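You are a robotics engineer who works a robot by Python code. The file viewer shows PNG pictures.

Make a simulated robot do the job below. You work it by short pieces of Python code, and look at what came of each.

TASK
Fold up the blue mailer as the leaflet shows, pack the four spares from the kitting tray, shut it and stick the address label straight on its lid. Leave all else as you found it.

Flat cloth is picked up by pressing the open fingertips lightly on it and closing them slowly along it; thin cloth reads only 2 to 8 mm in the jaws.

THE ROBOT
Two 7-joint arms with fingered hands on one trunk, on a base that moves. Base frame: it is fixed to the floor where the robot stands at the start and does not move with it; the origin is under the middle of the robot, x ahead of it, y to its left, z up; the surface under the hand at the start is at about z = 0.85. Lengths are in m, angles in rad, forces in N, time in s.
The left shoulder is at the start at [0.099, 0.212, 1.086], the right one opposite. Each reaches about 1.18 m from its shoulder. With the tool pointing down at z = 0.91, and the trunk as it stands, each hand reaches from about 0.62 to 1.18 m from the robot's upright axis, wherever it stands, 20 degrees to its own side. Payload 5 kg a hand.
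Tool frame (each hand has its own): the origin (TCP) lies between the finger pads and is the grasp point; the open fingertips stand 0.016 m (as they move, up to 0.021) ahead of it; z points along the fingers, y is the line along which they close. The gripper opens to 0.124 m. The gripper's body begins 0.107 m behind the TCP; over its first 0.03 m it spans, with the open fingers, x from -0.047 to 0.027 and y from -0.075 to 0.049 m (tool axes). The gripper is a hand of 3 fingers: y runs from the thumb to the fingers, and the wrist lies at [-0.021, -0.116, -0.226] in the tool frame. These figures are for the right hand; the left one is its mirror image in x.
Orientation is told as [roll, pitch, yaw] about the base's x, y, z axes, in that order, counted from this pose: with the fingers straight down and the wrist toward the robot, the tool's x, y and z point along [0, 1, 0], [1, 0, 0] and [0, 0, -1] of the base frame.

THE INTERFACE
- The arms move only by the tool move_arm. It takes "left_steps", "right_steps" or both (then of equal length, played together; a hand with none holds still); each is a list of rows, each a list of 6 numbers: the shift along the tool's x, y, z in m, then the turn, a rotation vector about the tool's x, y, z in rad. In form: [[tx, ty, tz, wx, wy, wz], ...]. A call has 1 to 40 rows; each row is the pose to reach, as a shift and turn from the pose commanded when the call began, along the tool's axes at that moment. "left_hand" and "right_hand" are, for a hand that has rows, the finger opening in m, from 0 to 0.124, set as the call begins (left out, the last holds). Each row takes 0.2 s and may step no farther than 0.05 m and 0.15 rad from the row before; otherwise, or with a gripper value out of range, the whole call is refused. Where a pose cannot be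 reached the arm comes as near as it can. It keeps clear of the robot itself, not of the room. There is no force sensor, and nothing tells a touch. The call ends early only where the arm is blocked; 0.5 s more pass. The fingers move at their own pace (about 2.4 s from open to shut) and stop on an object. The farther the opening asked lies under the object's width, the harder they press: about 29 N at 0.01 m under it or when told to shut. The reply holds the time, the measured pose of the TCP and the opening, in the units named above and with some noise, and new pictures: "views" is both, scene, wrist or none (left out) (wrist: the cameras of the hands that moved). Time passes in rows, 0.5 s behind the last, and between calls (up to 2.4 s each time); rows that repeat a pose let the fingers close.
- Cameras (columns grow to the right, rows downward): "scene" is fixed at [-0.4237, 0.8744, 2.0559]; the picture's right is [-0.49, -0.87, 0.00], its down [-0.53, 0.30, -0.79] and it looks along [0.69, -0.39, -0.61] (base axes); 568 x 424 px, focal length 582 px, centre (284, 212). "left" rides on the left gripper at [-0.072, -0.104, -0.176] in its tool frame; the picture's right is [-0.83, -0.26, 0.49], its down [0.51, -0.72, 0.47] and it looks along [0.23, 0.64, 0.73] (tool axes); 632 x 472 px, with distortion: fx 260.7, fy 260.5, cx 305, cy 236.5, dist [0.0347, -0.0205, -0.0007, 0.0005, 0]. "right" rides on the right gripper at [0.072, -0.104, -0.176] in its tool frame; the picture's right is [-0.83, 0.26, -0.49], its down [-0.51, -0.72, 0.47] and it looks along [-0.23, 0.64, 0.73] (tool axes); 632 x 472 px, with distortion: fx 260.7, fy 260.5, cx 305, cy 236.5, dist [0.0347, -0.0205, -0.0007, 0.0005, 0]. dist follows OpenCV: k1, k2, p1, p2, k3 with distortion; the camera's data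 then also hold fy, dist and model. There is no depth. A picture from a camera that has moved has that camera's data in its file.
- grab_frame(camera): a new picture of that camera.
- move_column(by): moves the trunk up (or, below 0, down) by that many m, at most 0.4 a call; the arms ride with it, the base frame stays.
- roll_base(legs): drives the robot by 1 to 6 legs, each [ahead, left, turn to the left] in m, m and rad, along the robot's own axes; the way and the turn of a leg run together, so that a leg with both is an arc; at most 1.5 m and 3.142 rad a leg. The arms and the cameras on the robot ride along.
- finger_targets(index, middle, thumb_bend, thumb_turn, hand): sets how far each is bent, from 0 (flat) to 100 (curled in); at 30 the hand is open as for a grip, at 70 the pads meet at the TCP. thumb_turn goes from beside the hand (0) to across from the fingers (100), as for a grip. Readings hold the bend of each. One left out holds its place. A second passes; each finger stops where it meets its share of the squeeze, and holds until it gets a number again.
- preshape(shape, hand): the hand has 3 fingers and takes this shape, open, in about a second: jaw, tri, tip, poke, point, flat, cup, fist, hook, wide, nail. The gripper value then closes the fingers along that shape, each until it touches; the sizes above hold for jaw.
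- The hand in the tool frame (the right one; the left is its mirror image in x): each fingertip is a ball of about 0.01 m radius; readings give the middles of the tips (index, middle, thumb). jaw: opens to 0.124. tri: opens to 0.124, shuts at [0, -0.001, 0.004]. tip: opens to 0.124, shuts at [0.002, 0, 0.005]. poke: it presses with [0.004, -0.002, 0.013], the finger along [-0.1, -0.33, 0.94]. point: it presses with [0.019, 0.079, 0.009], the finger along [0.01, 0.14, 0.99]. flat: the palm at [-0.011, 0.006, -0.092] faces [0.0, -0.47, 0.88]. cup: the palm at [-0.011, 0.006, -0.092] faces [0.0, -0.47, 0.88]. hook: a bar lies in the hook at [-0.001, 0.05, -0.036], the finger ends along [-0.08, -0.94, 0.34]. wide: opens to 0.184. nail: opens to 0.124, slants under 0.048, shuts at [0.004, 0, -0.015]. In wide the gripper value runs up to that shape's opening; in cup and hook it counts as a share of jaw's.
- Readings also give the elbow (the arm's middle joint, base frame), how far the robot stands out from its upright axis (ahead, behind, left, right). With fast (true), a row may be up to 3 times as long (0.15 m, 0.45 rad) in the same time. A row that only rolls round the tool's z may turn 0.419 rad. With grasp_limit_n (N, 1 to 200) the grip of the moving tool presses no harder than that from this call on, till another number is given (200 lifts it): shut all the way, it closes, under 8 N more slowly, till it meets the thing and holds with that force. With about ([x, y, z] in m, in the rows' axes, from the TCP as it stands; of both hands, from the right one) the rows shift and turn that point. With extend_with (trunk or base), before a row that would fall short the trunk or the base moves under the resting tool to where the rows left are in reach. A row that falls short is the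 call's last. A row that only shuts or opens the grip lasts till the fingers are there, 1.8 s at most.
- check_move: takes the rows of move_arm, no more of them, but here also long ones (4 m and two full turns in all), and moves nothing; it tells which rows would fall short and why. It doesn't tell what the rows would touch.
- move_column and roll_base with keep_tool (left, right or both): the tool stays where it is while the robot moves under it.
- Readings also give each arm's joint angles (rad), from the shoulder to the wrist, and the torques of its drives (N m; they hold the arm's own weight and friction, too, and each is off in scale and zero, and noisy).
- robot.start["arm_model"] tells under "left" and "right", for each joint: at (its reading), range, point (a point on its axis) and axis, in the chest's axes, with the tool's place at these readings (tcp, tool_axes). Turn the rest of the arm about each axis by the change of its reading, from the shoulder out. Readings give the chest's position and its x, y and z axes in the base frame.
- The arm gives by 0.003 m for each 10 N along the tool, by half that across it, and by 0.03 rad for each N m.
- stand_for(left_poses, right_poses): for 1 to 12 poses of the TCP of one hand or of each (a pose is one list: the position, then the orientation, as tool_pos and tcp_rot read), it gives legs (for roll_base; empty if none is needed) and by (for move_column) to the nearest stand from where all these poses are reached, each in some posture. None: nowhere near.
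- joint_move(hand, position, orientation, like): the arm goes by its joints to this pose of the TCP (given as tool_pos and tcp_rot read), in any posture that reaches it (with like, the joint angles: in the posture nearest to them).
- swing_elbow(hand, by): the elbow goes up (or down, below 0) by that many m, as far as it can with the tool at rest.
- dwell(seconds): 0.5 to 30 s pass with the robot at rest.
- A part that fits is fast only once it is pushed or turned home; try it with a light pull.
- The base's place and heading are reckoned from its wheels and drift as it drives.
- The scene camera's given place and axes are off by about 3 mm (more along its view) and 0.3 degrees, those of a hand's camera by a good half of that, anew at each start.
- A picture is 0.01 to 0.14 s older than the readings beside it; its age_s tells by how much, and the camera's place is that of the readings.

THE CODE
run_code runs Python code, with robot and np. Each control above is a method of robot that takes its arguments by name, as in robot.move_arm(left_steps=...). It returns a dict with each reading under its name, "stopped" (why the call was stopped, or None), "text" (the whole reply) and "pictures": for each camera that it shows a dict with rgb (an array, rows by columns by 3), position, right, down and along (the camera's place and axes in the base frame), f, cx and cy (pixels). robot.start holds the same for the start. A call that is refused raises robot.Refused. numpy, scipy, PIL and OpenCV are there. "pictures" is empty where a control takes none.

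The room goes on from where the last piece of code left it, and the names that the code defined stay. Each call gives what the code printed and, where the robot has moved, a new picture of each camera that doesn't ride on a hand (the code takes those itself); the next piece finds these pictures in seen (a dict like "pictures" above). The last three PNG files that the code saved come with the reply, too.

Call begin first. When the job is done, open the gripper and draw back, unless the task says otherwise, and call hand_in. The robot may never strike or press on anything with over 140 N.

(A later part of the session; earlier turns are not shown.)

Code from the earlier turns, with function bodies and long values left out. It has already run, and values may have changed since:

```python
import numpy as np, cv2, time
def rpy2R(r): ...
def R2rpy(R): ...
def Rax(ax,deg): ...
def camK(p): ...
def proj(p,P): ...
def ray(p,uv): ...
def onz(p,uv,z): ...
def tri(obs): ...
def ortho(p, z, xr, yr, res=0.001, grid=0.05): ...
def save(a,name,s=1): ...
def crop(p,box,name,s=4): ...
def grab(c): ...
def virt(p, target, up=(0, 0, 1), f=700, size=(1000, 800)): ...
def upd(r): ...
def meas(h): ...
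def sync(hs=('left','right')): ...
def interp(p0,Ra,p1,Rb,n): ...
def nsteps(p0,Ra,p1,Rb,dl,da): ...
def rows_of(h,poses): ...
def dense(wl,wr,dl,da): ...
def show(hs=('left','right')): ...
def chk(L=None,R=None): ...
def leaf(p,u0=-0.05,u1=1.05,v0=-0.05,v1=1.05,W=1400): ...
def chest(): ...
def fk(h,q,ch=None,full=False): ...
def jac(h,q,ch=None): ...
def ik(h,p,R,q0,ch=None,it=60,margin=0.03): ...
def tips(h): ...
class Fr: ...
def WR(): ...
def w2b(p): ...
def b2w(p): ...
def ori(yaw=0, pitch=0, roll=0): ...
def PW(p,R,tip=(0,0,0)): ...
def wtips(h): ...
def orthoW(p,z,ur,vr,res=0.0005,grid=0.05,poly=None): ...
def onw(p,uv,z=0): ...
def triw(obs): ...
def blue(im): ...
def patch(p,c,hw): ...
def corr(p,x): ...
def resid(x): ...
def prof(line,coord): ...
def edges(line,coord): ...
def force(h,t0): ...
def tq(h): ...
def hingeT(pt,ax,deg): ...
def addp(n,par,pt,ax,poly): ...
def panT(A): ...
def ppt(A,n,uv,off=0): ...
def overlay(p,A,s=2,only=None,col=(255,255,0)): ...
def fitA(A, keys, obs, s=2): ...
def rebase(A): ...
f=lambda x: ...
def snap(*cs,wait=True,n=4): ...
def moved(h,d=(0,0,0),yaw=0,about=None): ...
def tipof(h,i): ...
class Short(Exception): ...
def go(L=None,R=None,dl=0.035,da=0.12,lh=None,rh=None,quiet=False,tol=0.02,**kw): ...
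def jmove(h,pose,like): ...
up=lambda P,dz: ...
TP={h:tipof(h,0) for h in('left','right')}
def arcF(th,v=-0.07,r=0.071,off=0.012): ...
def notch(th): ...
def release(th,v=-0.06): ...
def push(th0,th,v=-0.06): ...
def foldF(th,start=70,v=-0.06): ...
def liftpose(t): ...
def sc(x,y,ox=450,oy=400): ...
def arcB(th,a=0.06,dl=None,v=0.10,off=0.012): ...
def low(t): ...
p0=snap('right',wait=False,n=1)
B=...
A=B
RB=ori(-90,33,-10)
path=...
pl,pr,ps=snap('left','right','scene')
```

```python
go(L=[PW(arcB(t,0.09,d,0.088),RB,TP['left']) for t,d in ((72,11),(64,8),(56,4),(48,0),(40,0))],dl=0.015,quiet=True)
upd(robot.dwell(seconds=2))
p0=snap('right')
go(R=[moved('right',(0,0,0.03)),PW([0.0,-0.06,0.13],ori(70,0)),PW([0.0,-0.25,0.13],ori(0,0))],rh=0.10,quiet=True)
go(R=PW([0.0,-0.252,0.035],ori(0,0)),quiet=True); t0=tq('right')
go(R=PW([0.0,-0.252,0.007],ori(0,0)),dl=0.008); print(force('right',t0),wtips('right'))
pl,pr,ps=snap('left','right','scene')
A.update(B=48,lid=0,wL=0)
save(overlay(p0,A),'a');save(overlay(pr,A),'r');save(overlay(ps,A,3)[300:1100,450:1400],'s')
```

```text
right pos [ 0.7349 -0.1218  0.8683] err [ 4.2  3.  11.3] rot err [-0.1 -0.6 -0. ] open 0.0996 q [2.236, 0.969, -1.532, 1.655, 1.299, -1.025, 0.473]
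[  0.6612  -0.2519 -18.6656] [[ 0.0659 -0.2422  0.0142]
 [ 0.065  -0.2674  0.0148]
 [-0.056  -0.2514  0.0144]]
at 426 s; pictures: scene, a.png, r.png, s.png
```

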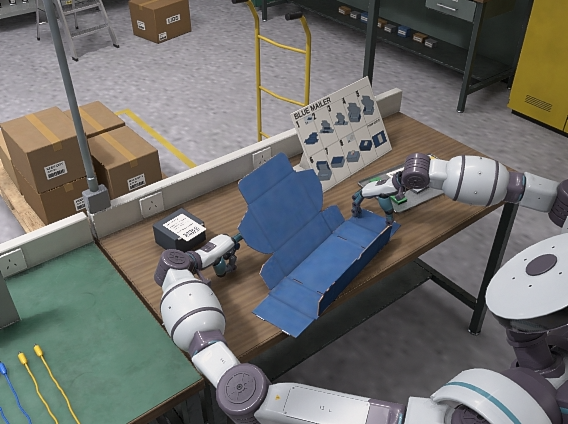

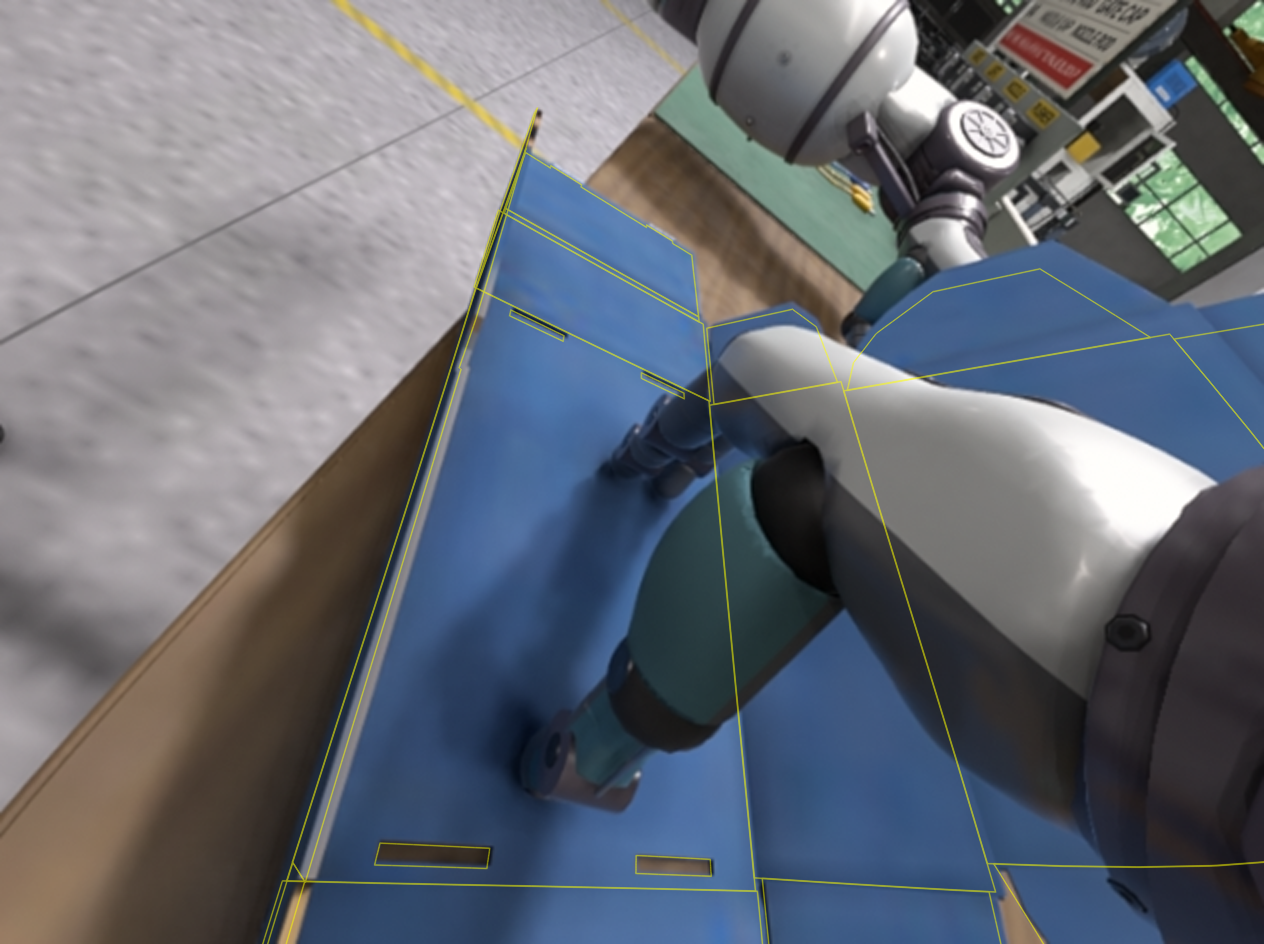

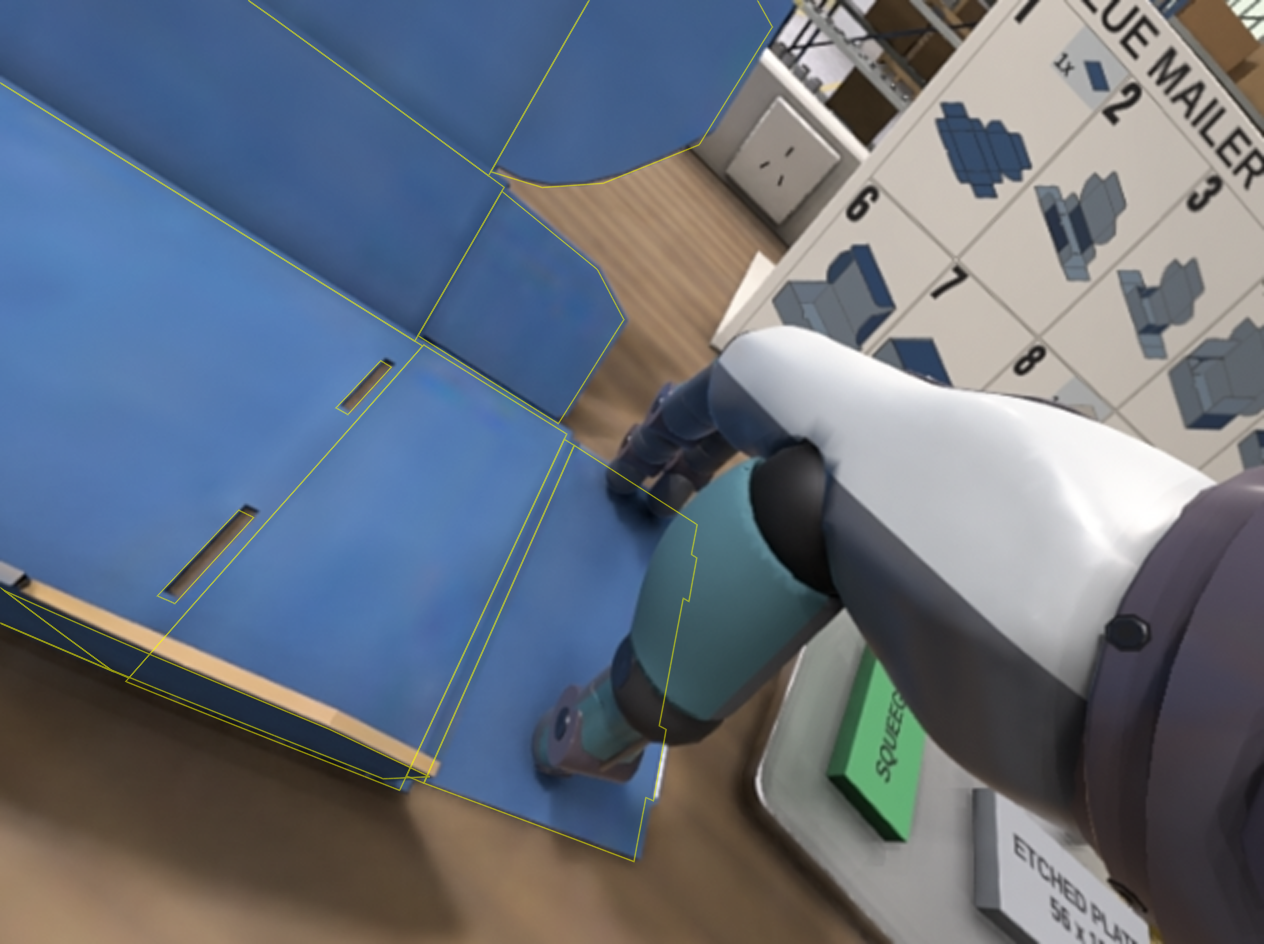

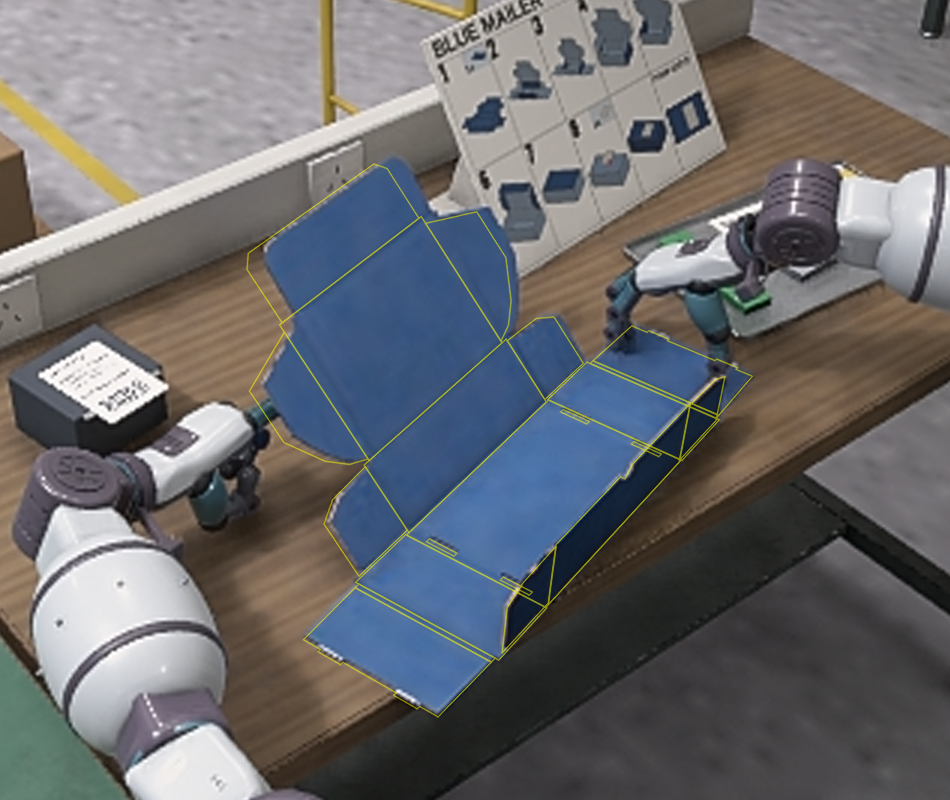

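```python
def Bpose(t,d,off=0.012): return PW(arcB(t,0.09,d,0.088,off),ori(-90,35,np.interp(t,[50,120],[-10,20])),TP['left'])
def foldB(th,st=50):
    ts=np.linspace(st,th,10); path=[Bpose(t,np.interp(t,[st,st+30],[2,11])) for t in ts]
    go(L=path,dl=0.012,quiet=True)
    upd(robot.dwell(seconds=1)); a=snap('left','right')
    go(L=[Bpose(t,d) for t,d in zip(np.linspace(th,th-48,9),np.linspace(11,-4,9))],dl=0.01,quiet=True)
    upd(robot.dwell(seconds=3)); b=snap('left','right')
    return a,b
chk(L=[Bpose(t,11) for t in (60,90,118)])
a,b=foldB(118)
save(overlay(a[0],dict(A,B=118,lid=11)),'a');save(overlay(b[0],dict(A,B=88,lid=0)),'l');save(overlay(b[1],dict(A,B=88,lid=0)),'r')
```

```text
every row is in reach
left fingertips at the last pose, as now bent (base frame): [[0.591, 0.186, 0.999], [0.582, 0.308, 0.969], [0.567, 0.296, 0.957]]
at 441 s; pictures: scene, a.png, l.png, r.png
```

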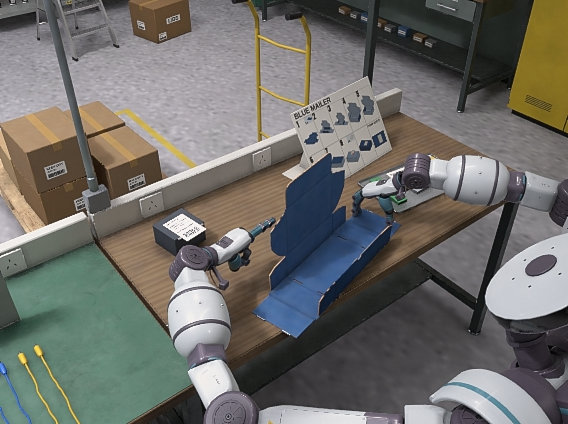

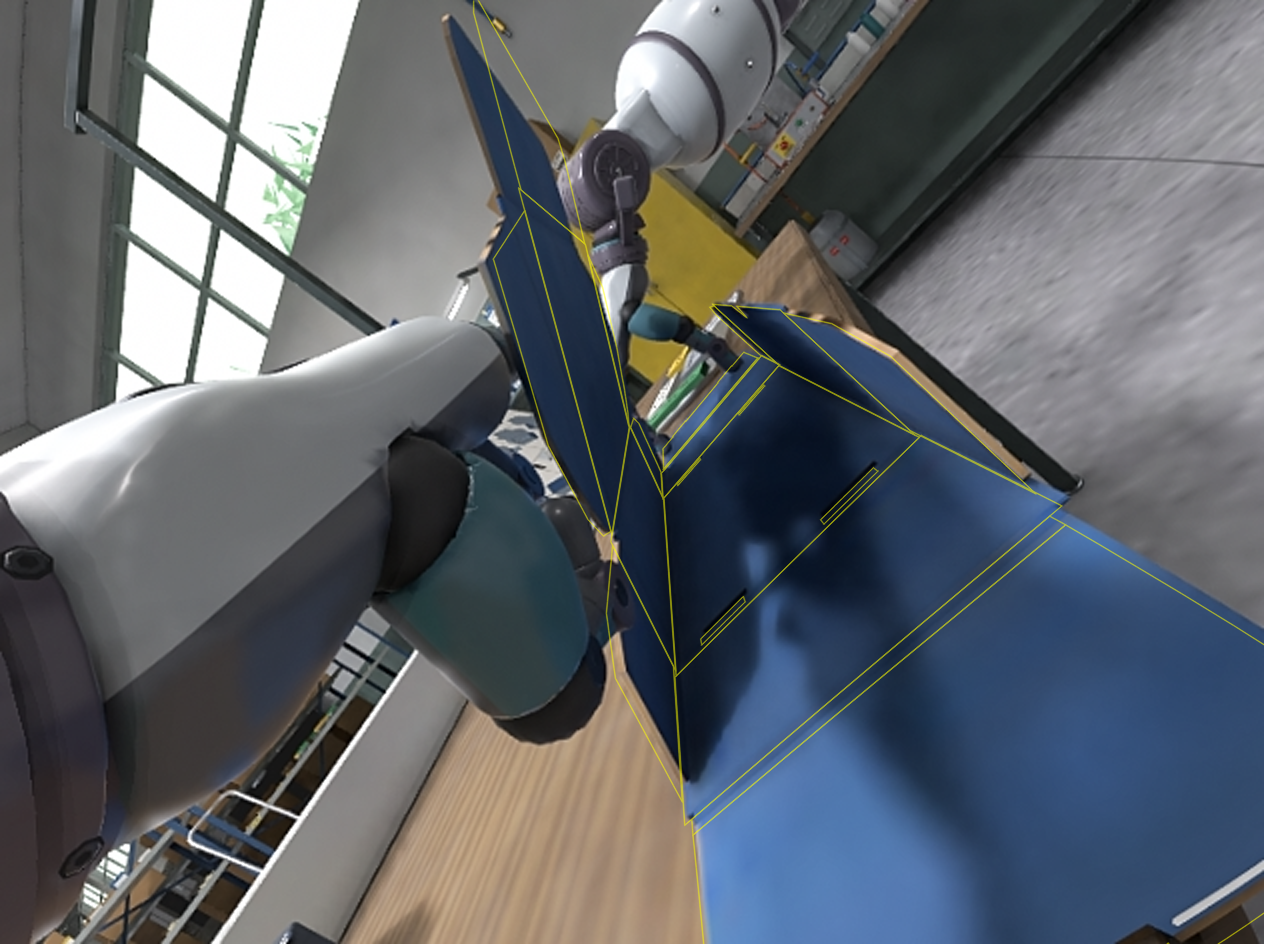

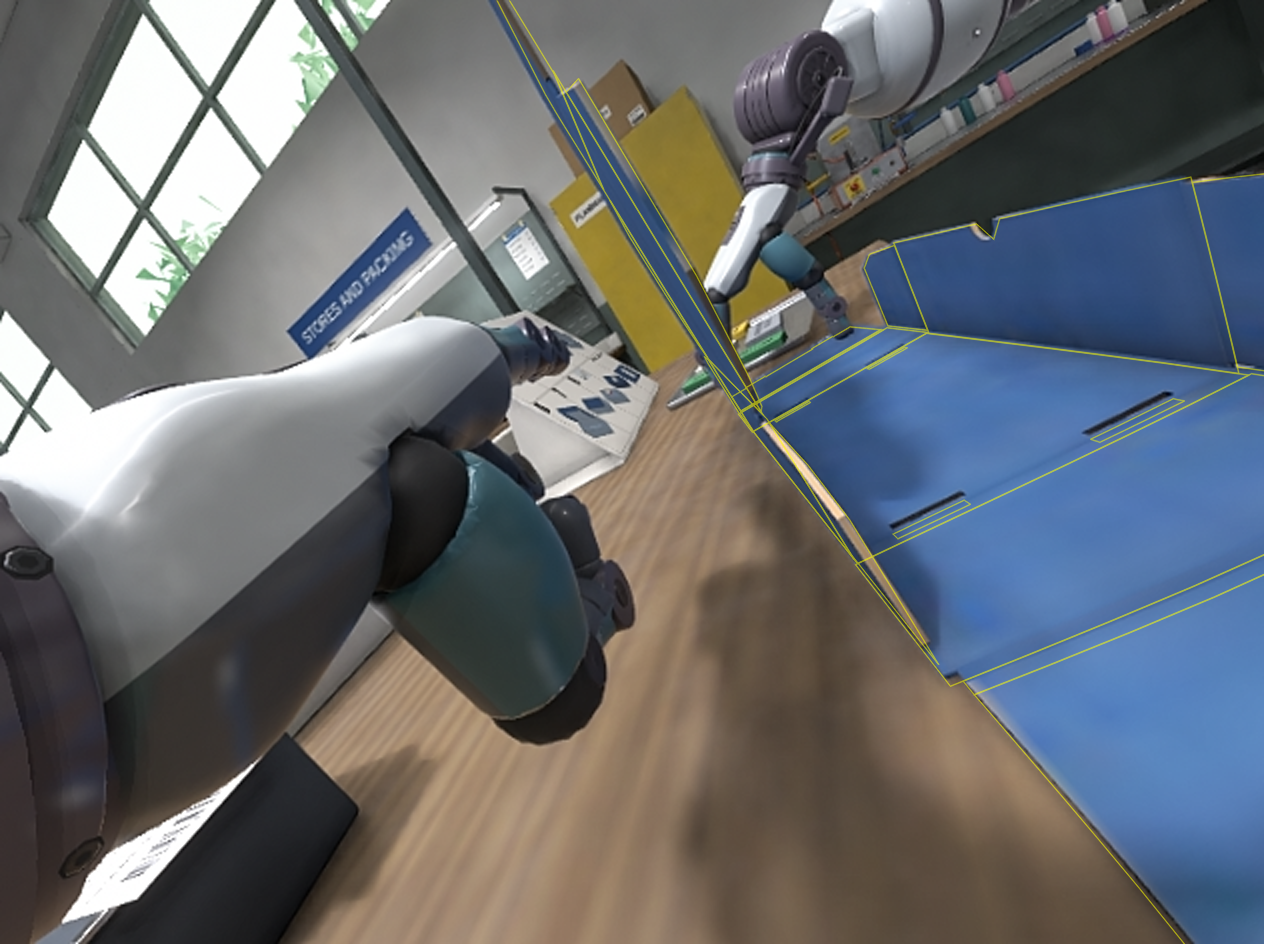

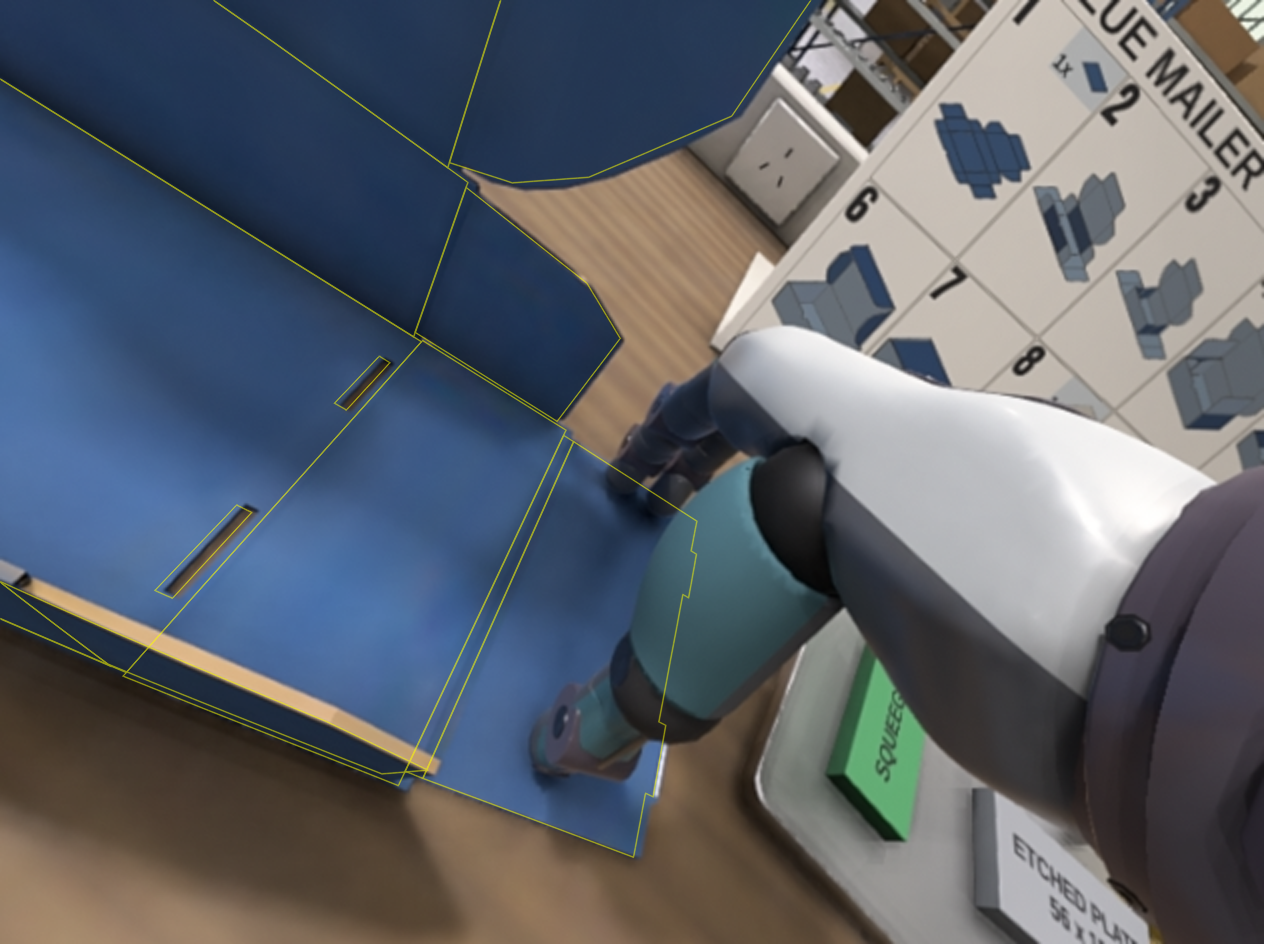

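```python
A.update(B=88,lid=0,wL=0,F=88)
def arcE(al,fb,sg,r=0.058,off=0.012,z=0.052):
    a=np.radians(al); s_=1 if fb=='F' else -1
    return np.array([-0.082*s_+s_*(r*np.sin(a)-off*np.cos(a)),sg*(0.124+r*np.cos(a)+off*np.sin(a)),z])
def foldE(h,fb,th,st=0,back=True):
    sg=1 if h=='left' else -1; key='L' if h=='left' else 'R'
    s_=1 if fb=='F' else -1
    Rf=lambda al: ori(-sg*(90-s_*np.interp(al,[0,60],[10,0])*(1 if fb=='F' else 0.3)),17,0)
    P=lambda al,off=0.012,d=(0,0,0): PW(arcE(al,fb,sg,off=off)+d,Rf(al),TP[h])
    go(**{key:[P(st,0.025,(0,sg*0.05,0.02)),P(st,0.025)]},dl=0.025,quiet=True)
    go(**{key:[P(a) for a in np.linspace(st,th,12)]},dl=0.015,quiet=True)
    p=snap(h)
    go(**{key:[P(a) for a in np.linspace(th,th-38,4)]+[P(th-38,0.012,(0,sg*0.07,0.03))]},dl=0.015,quiet=True)
    return p,snap(h)
go(L=[PW([0.15,0.26,0.15],ori(-90,25,0),TP['left']),PW([0.11,0.26,0.08],ori(-90,17,0),TP['left'])],quiet=True)
a,b=foldE('left','B',122)
save(overlay(a,dict(A,eBL=122)),'a');save(overlay(b,dict(A,eBL=90)),'b')
```

```text
at 451 s; pictures: scene, a.png, b.png
```

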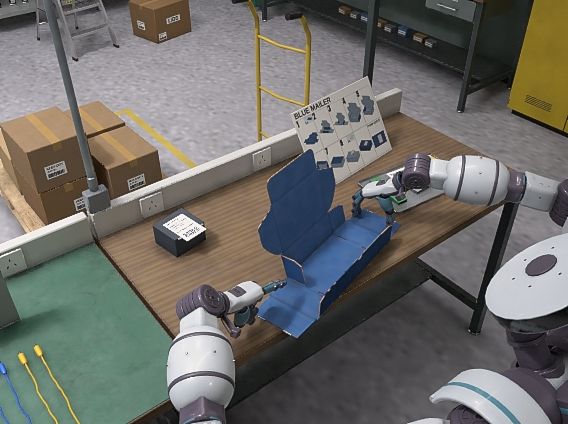

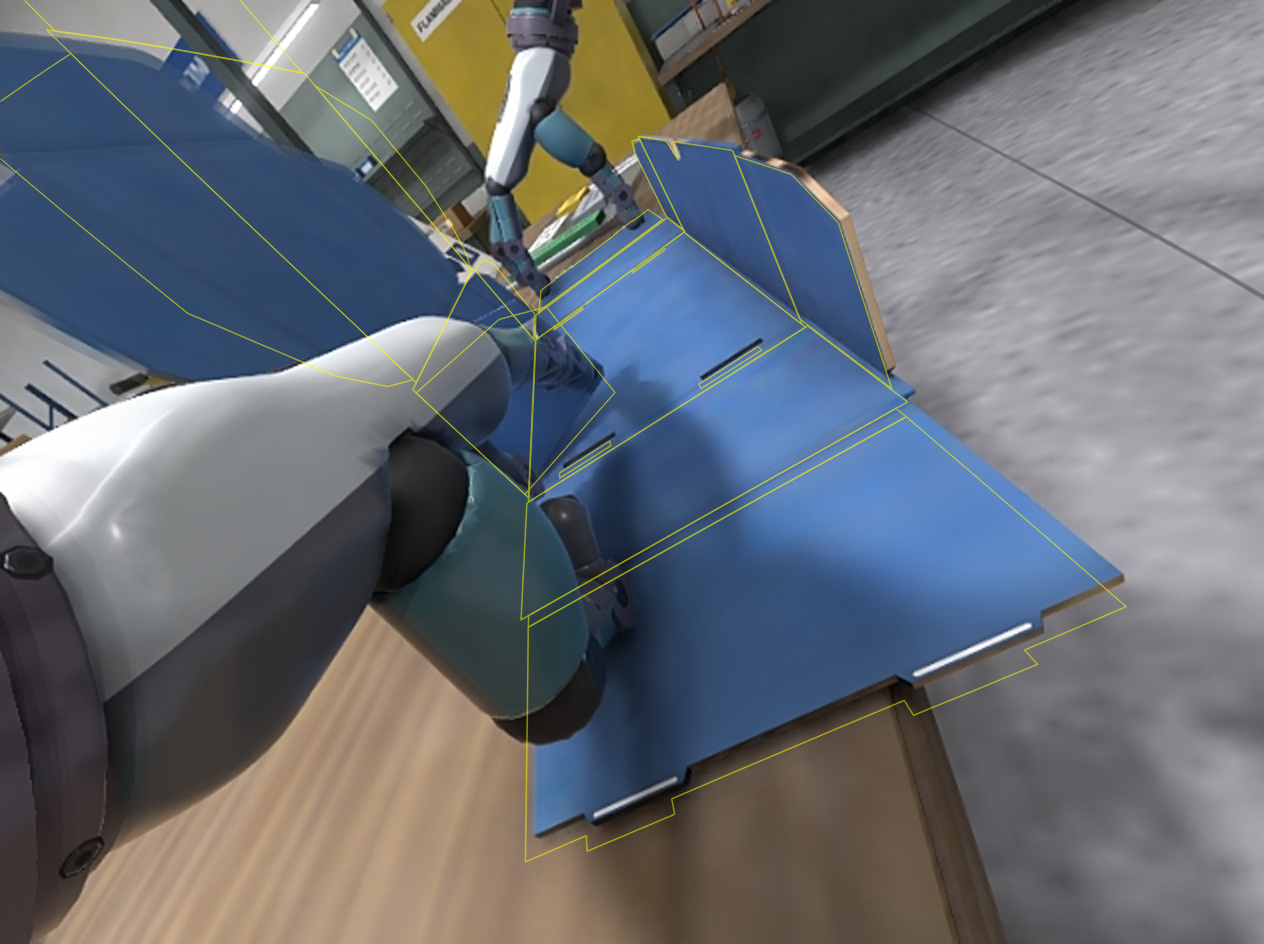

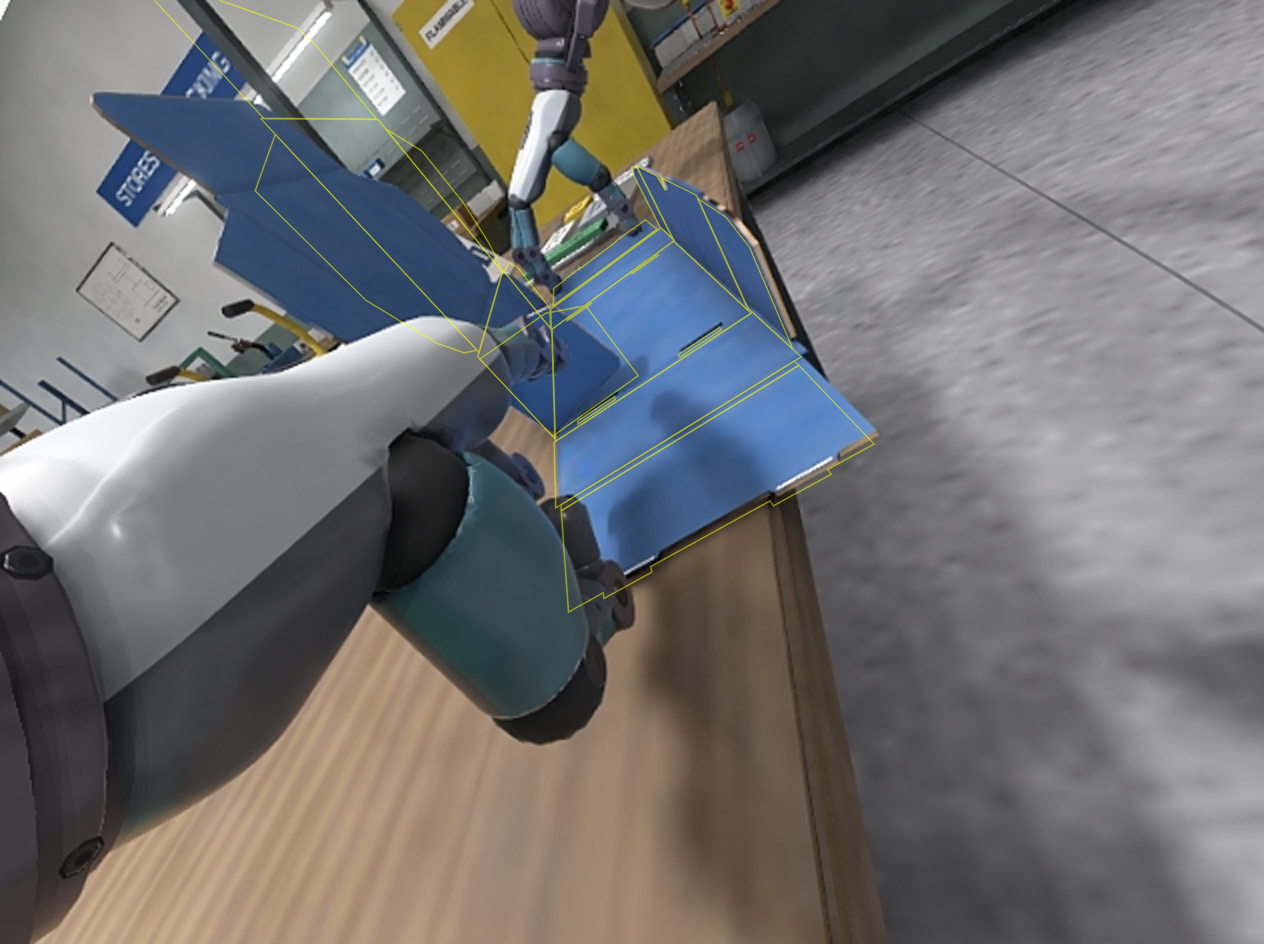

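```python
pr,ps=snap('right','scene')
A=fitA(dict(A,eBL=90),['B','eBL','lid'],[(b,'wL',(.289,.188),(227,210)),(b,'wL',(.23,.188),(215,260)),(b,'eBL',(.084,.2015),(620,362)),(b,'eBL',(.145,.2015),(570,318))])
save(overlay(b,A),'b');save(overlay(pr,A),'r');save(overlay(ps,A,3)[300:1100,450:1400],'s')
```

```text
{'B': 78.9593, 'eBL': 82.5308, 'lid': 3.8706} res px [-1.6  9.6 63.5 32.4  3.8  3.9 -4.8 -5.5]
at 452 s; pictures: scene, b.png, r.png, s.png
```

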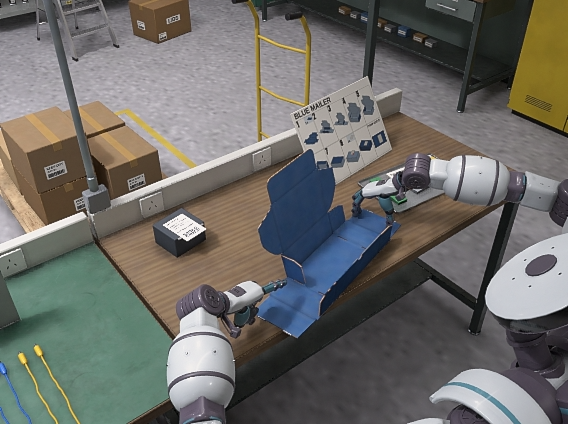

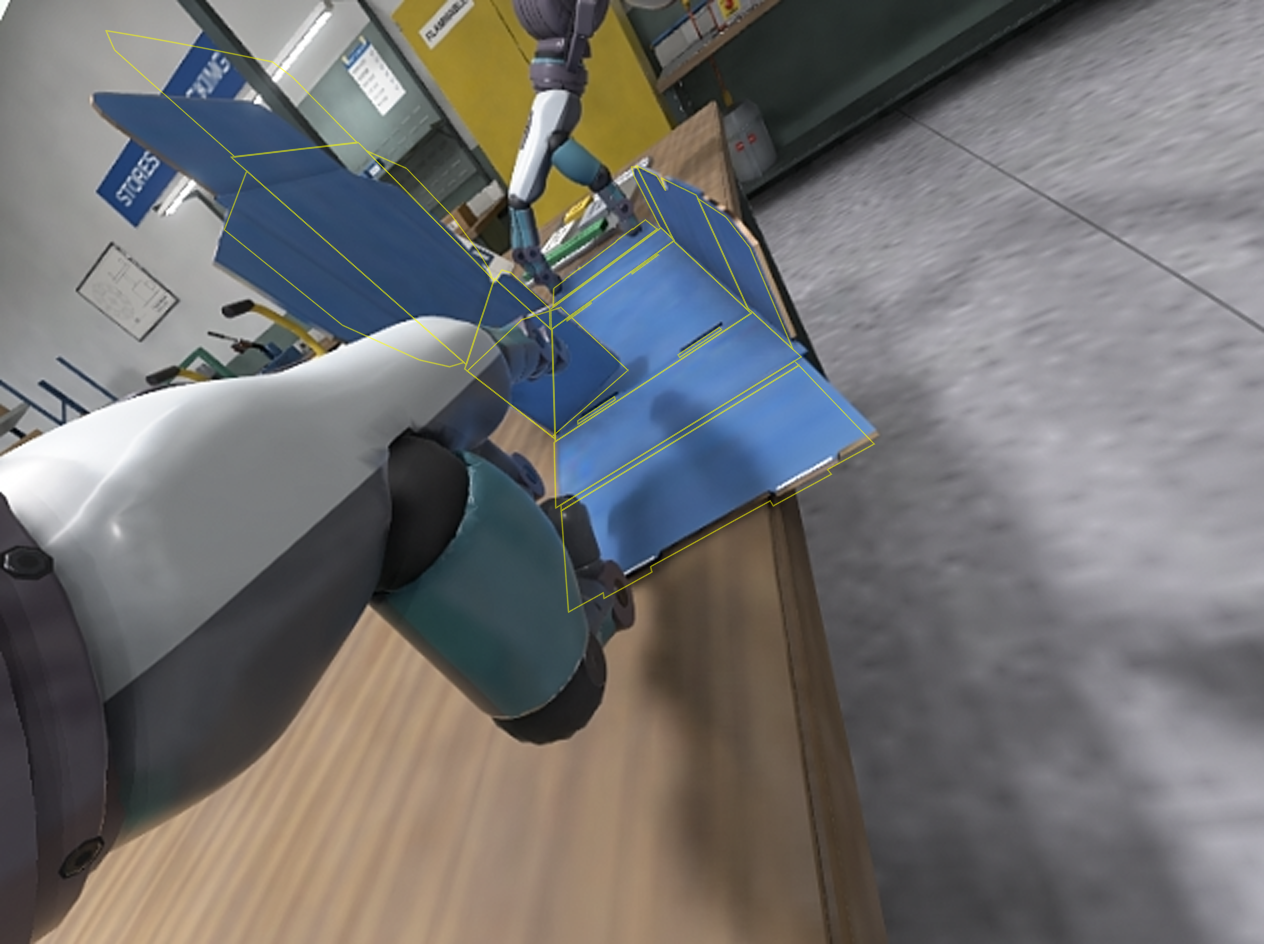

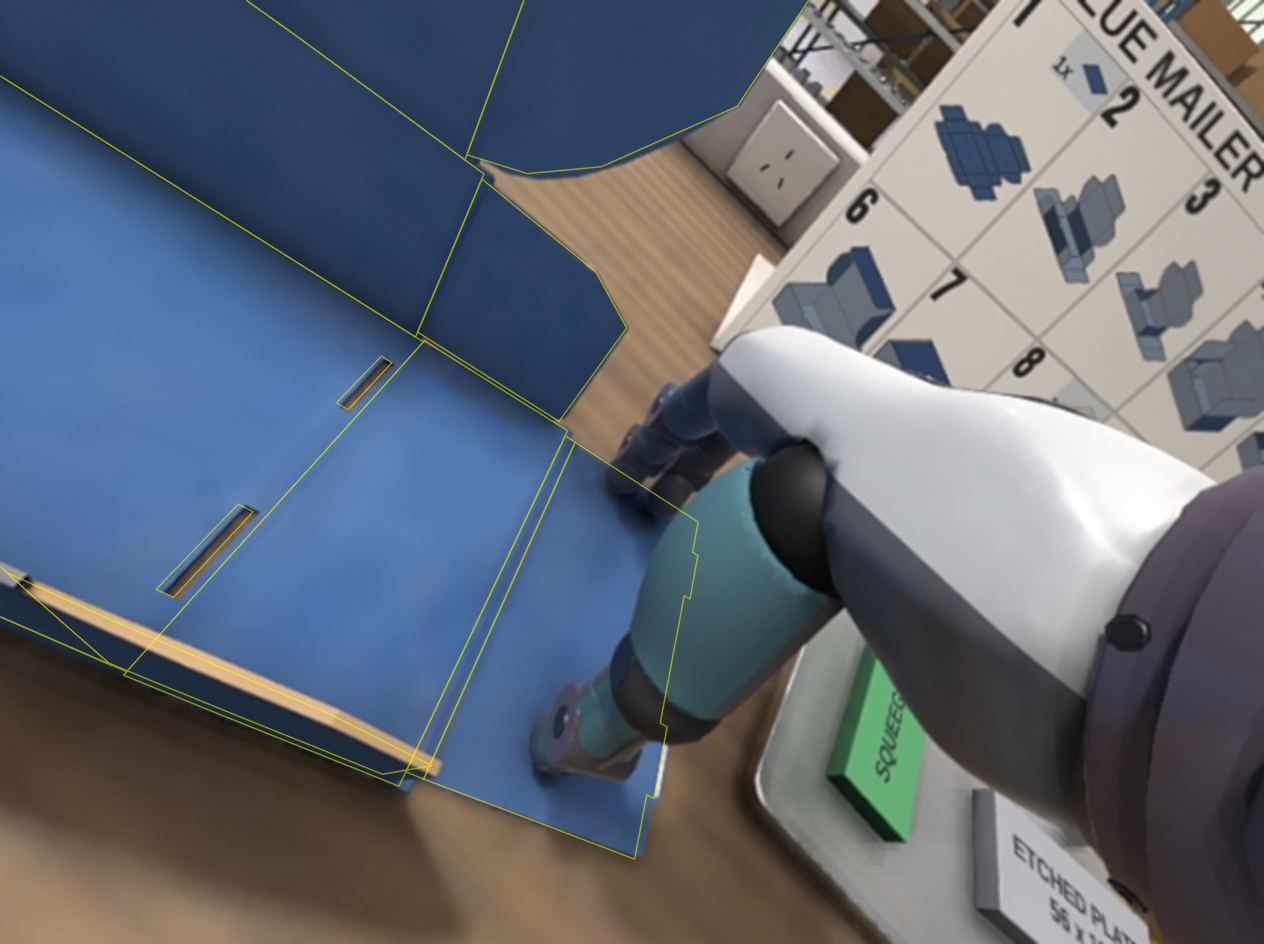

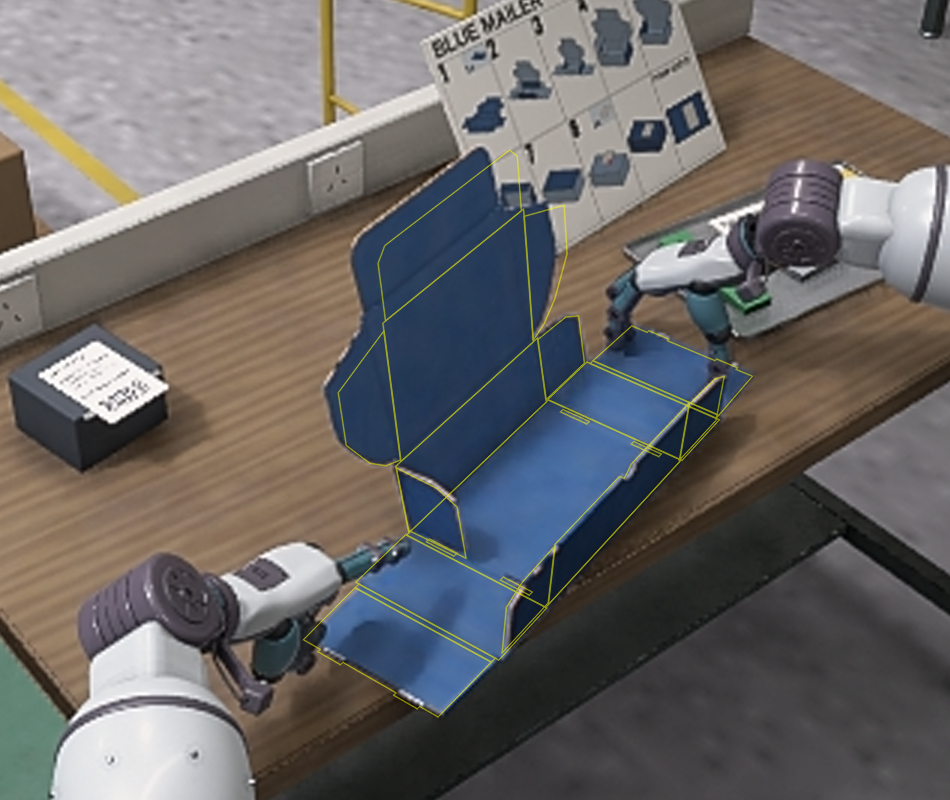

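```python
A.update(B=78,lid=-2,eBL=83)
def foldE(h,fb,th,st=0,z=0.03,pitch=3,r0=0.050,r1=0.066):
    sg=1 if h=='left' else -1; key='L' if h=='left' else 'R'
    s_=1 if fb=='F' else -1
    Rf=lambda al: ori(-sg*(90-s_*np.interp(al,[0,60],[12,0])*(1 if fb=='F' else 0.3)),pitch,0)
    P=lambda al,off=0.012,d=(0,0,0),r=None: PW(arcE(al,fb,sg,off=off,z=z,r=r or np.interp(al,[60,th],[r0,r1]))+d,Rf(al),TP[h])
    go(**{key:[P(st,0.028,(0,sg*0.06,0.02)),P(st,0.025)]},dl=0.025,quiet=True)
    go(**{key:[P(a) for a in np.linspace(st,th,12)]},dl=0.015,quiet=True)
    p=snap(h)
    go(**{key:[P(a,r=r1) for a in np.linspace(th,th-38,4)]+[P(th-38,0.012,(0,sg*0.07,0.04),r1)]},dl=0.015,quiet=True)
    return p,snap(h)
go(L=[PW([0.0,0.27,0.08],ori(-85,5,0),TP['left'])],quiet=True)
a,b=foldE('left','F',124)
save(overlay(a,dict(A,eFL=124)),'a');save(overlay(b,dict(A,eFL=90)),'b')
```

```text
at 462 s; pictures: scene, a.png, b.png
```

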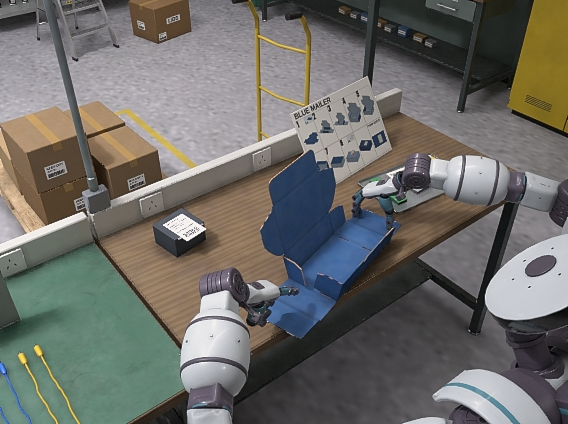

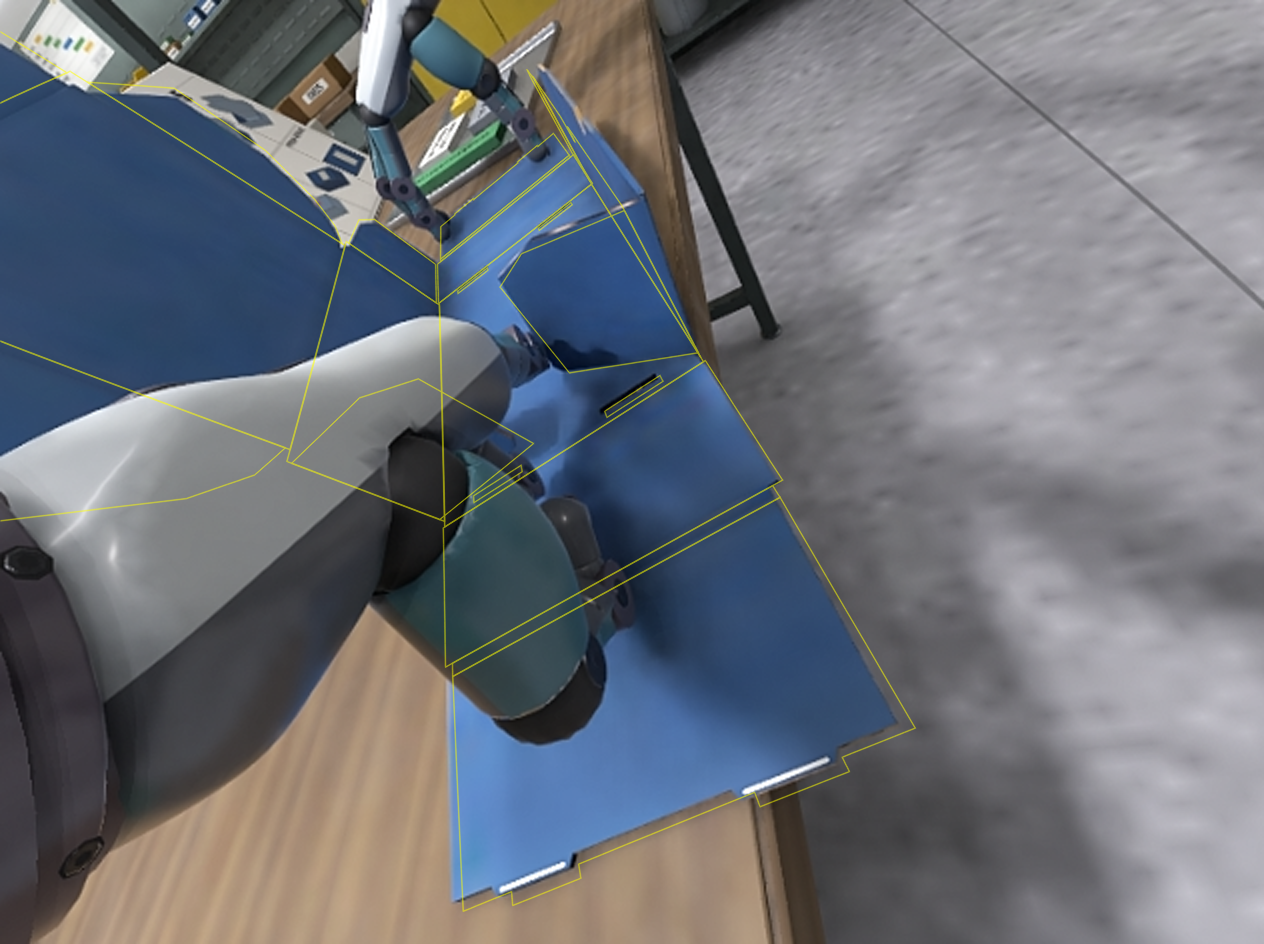

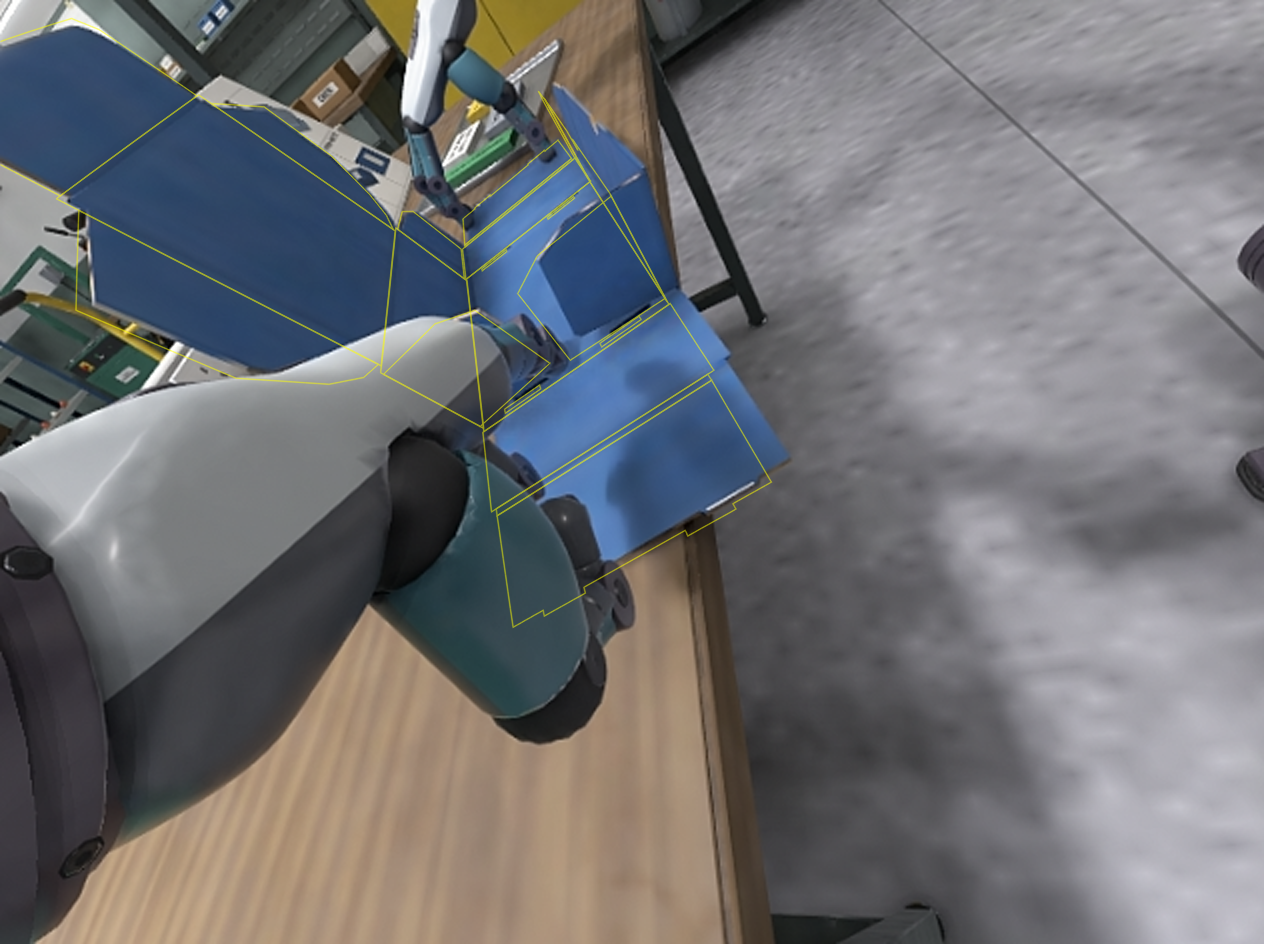

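```python
go(L=PW([-0.02,0.25,0.13],ori(-60,-5)),quiet=True)
pl,pr,ps=snap('left','right','scene')
A.update(eFL=92)
save(overlay(pl,A),'l');save(overlay(pr,A),'r');save(overlay(ps,A,3)[300:1100,450:1400],'s')
```

```text
at 464 s; pictures: scene, l.png, r.png, s.png
```

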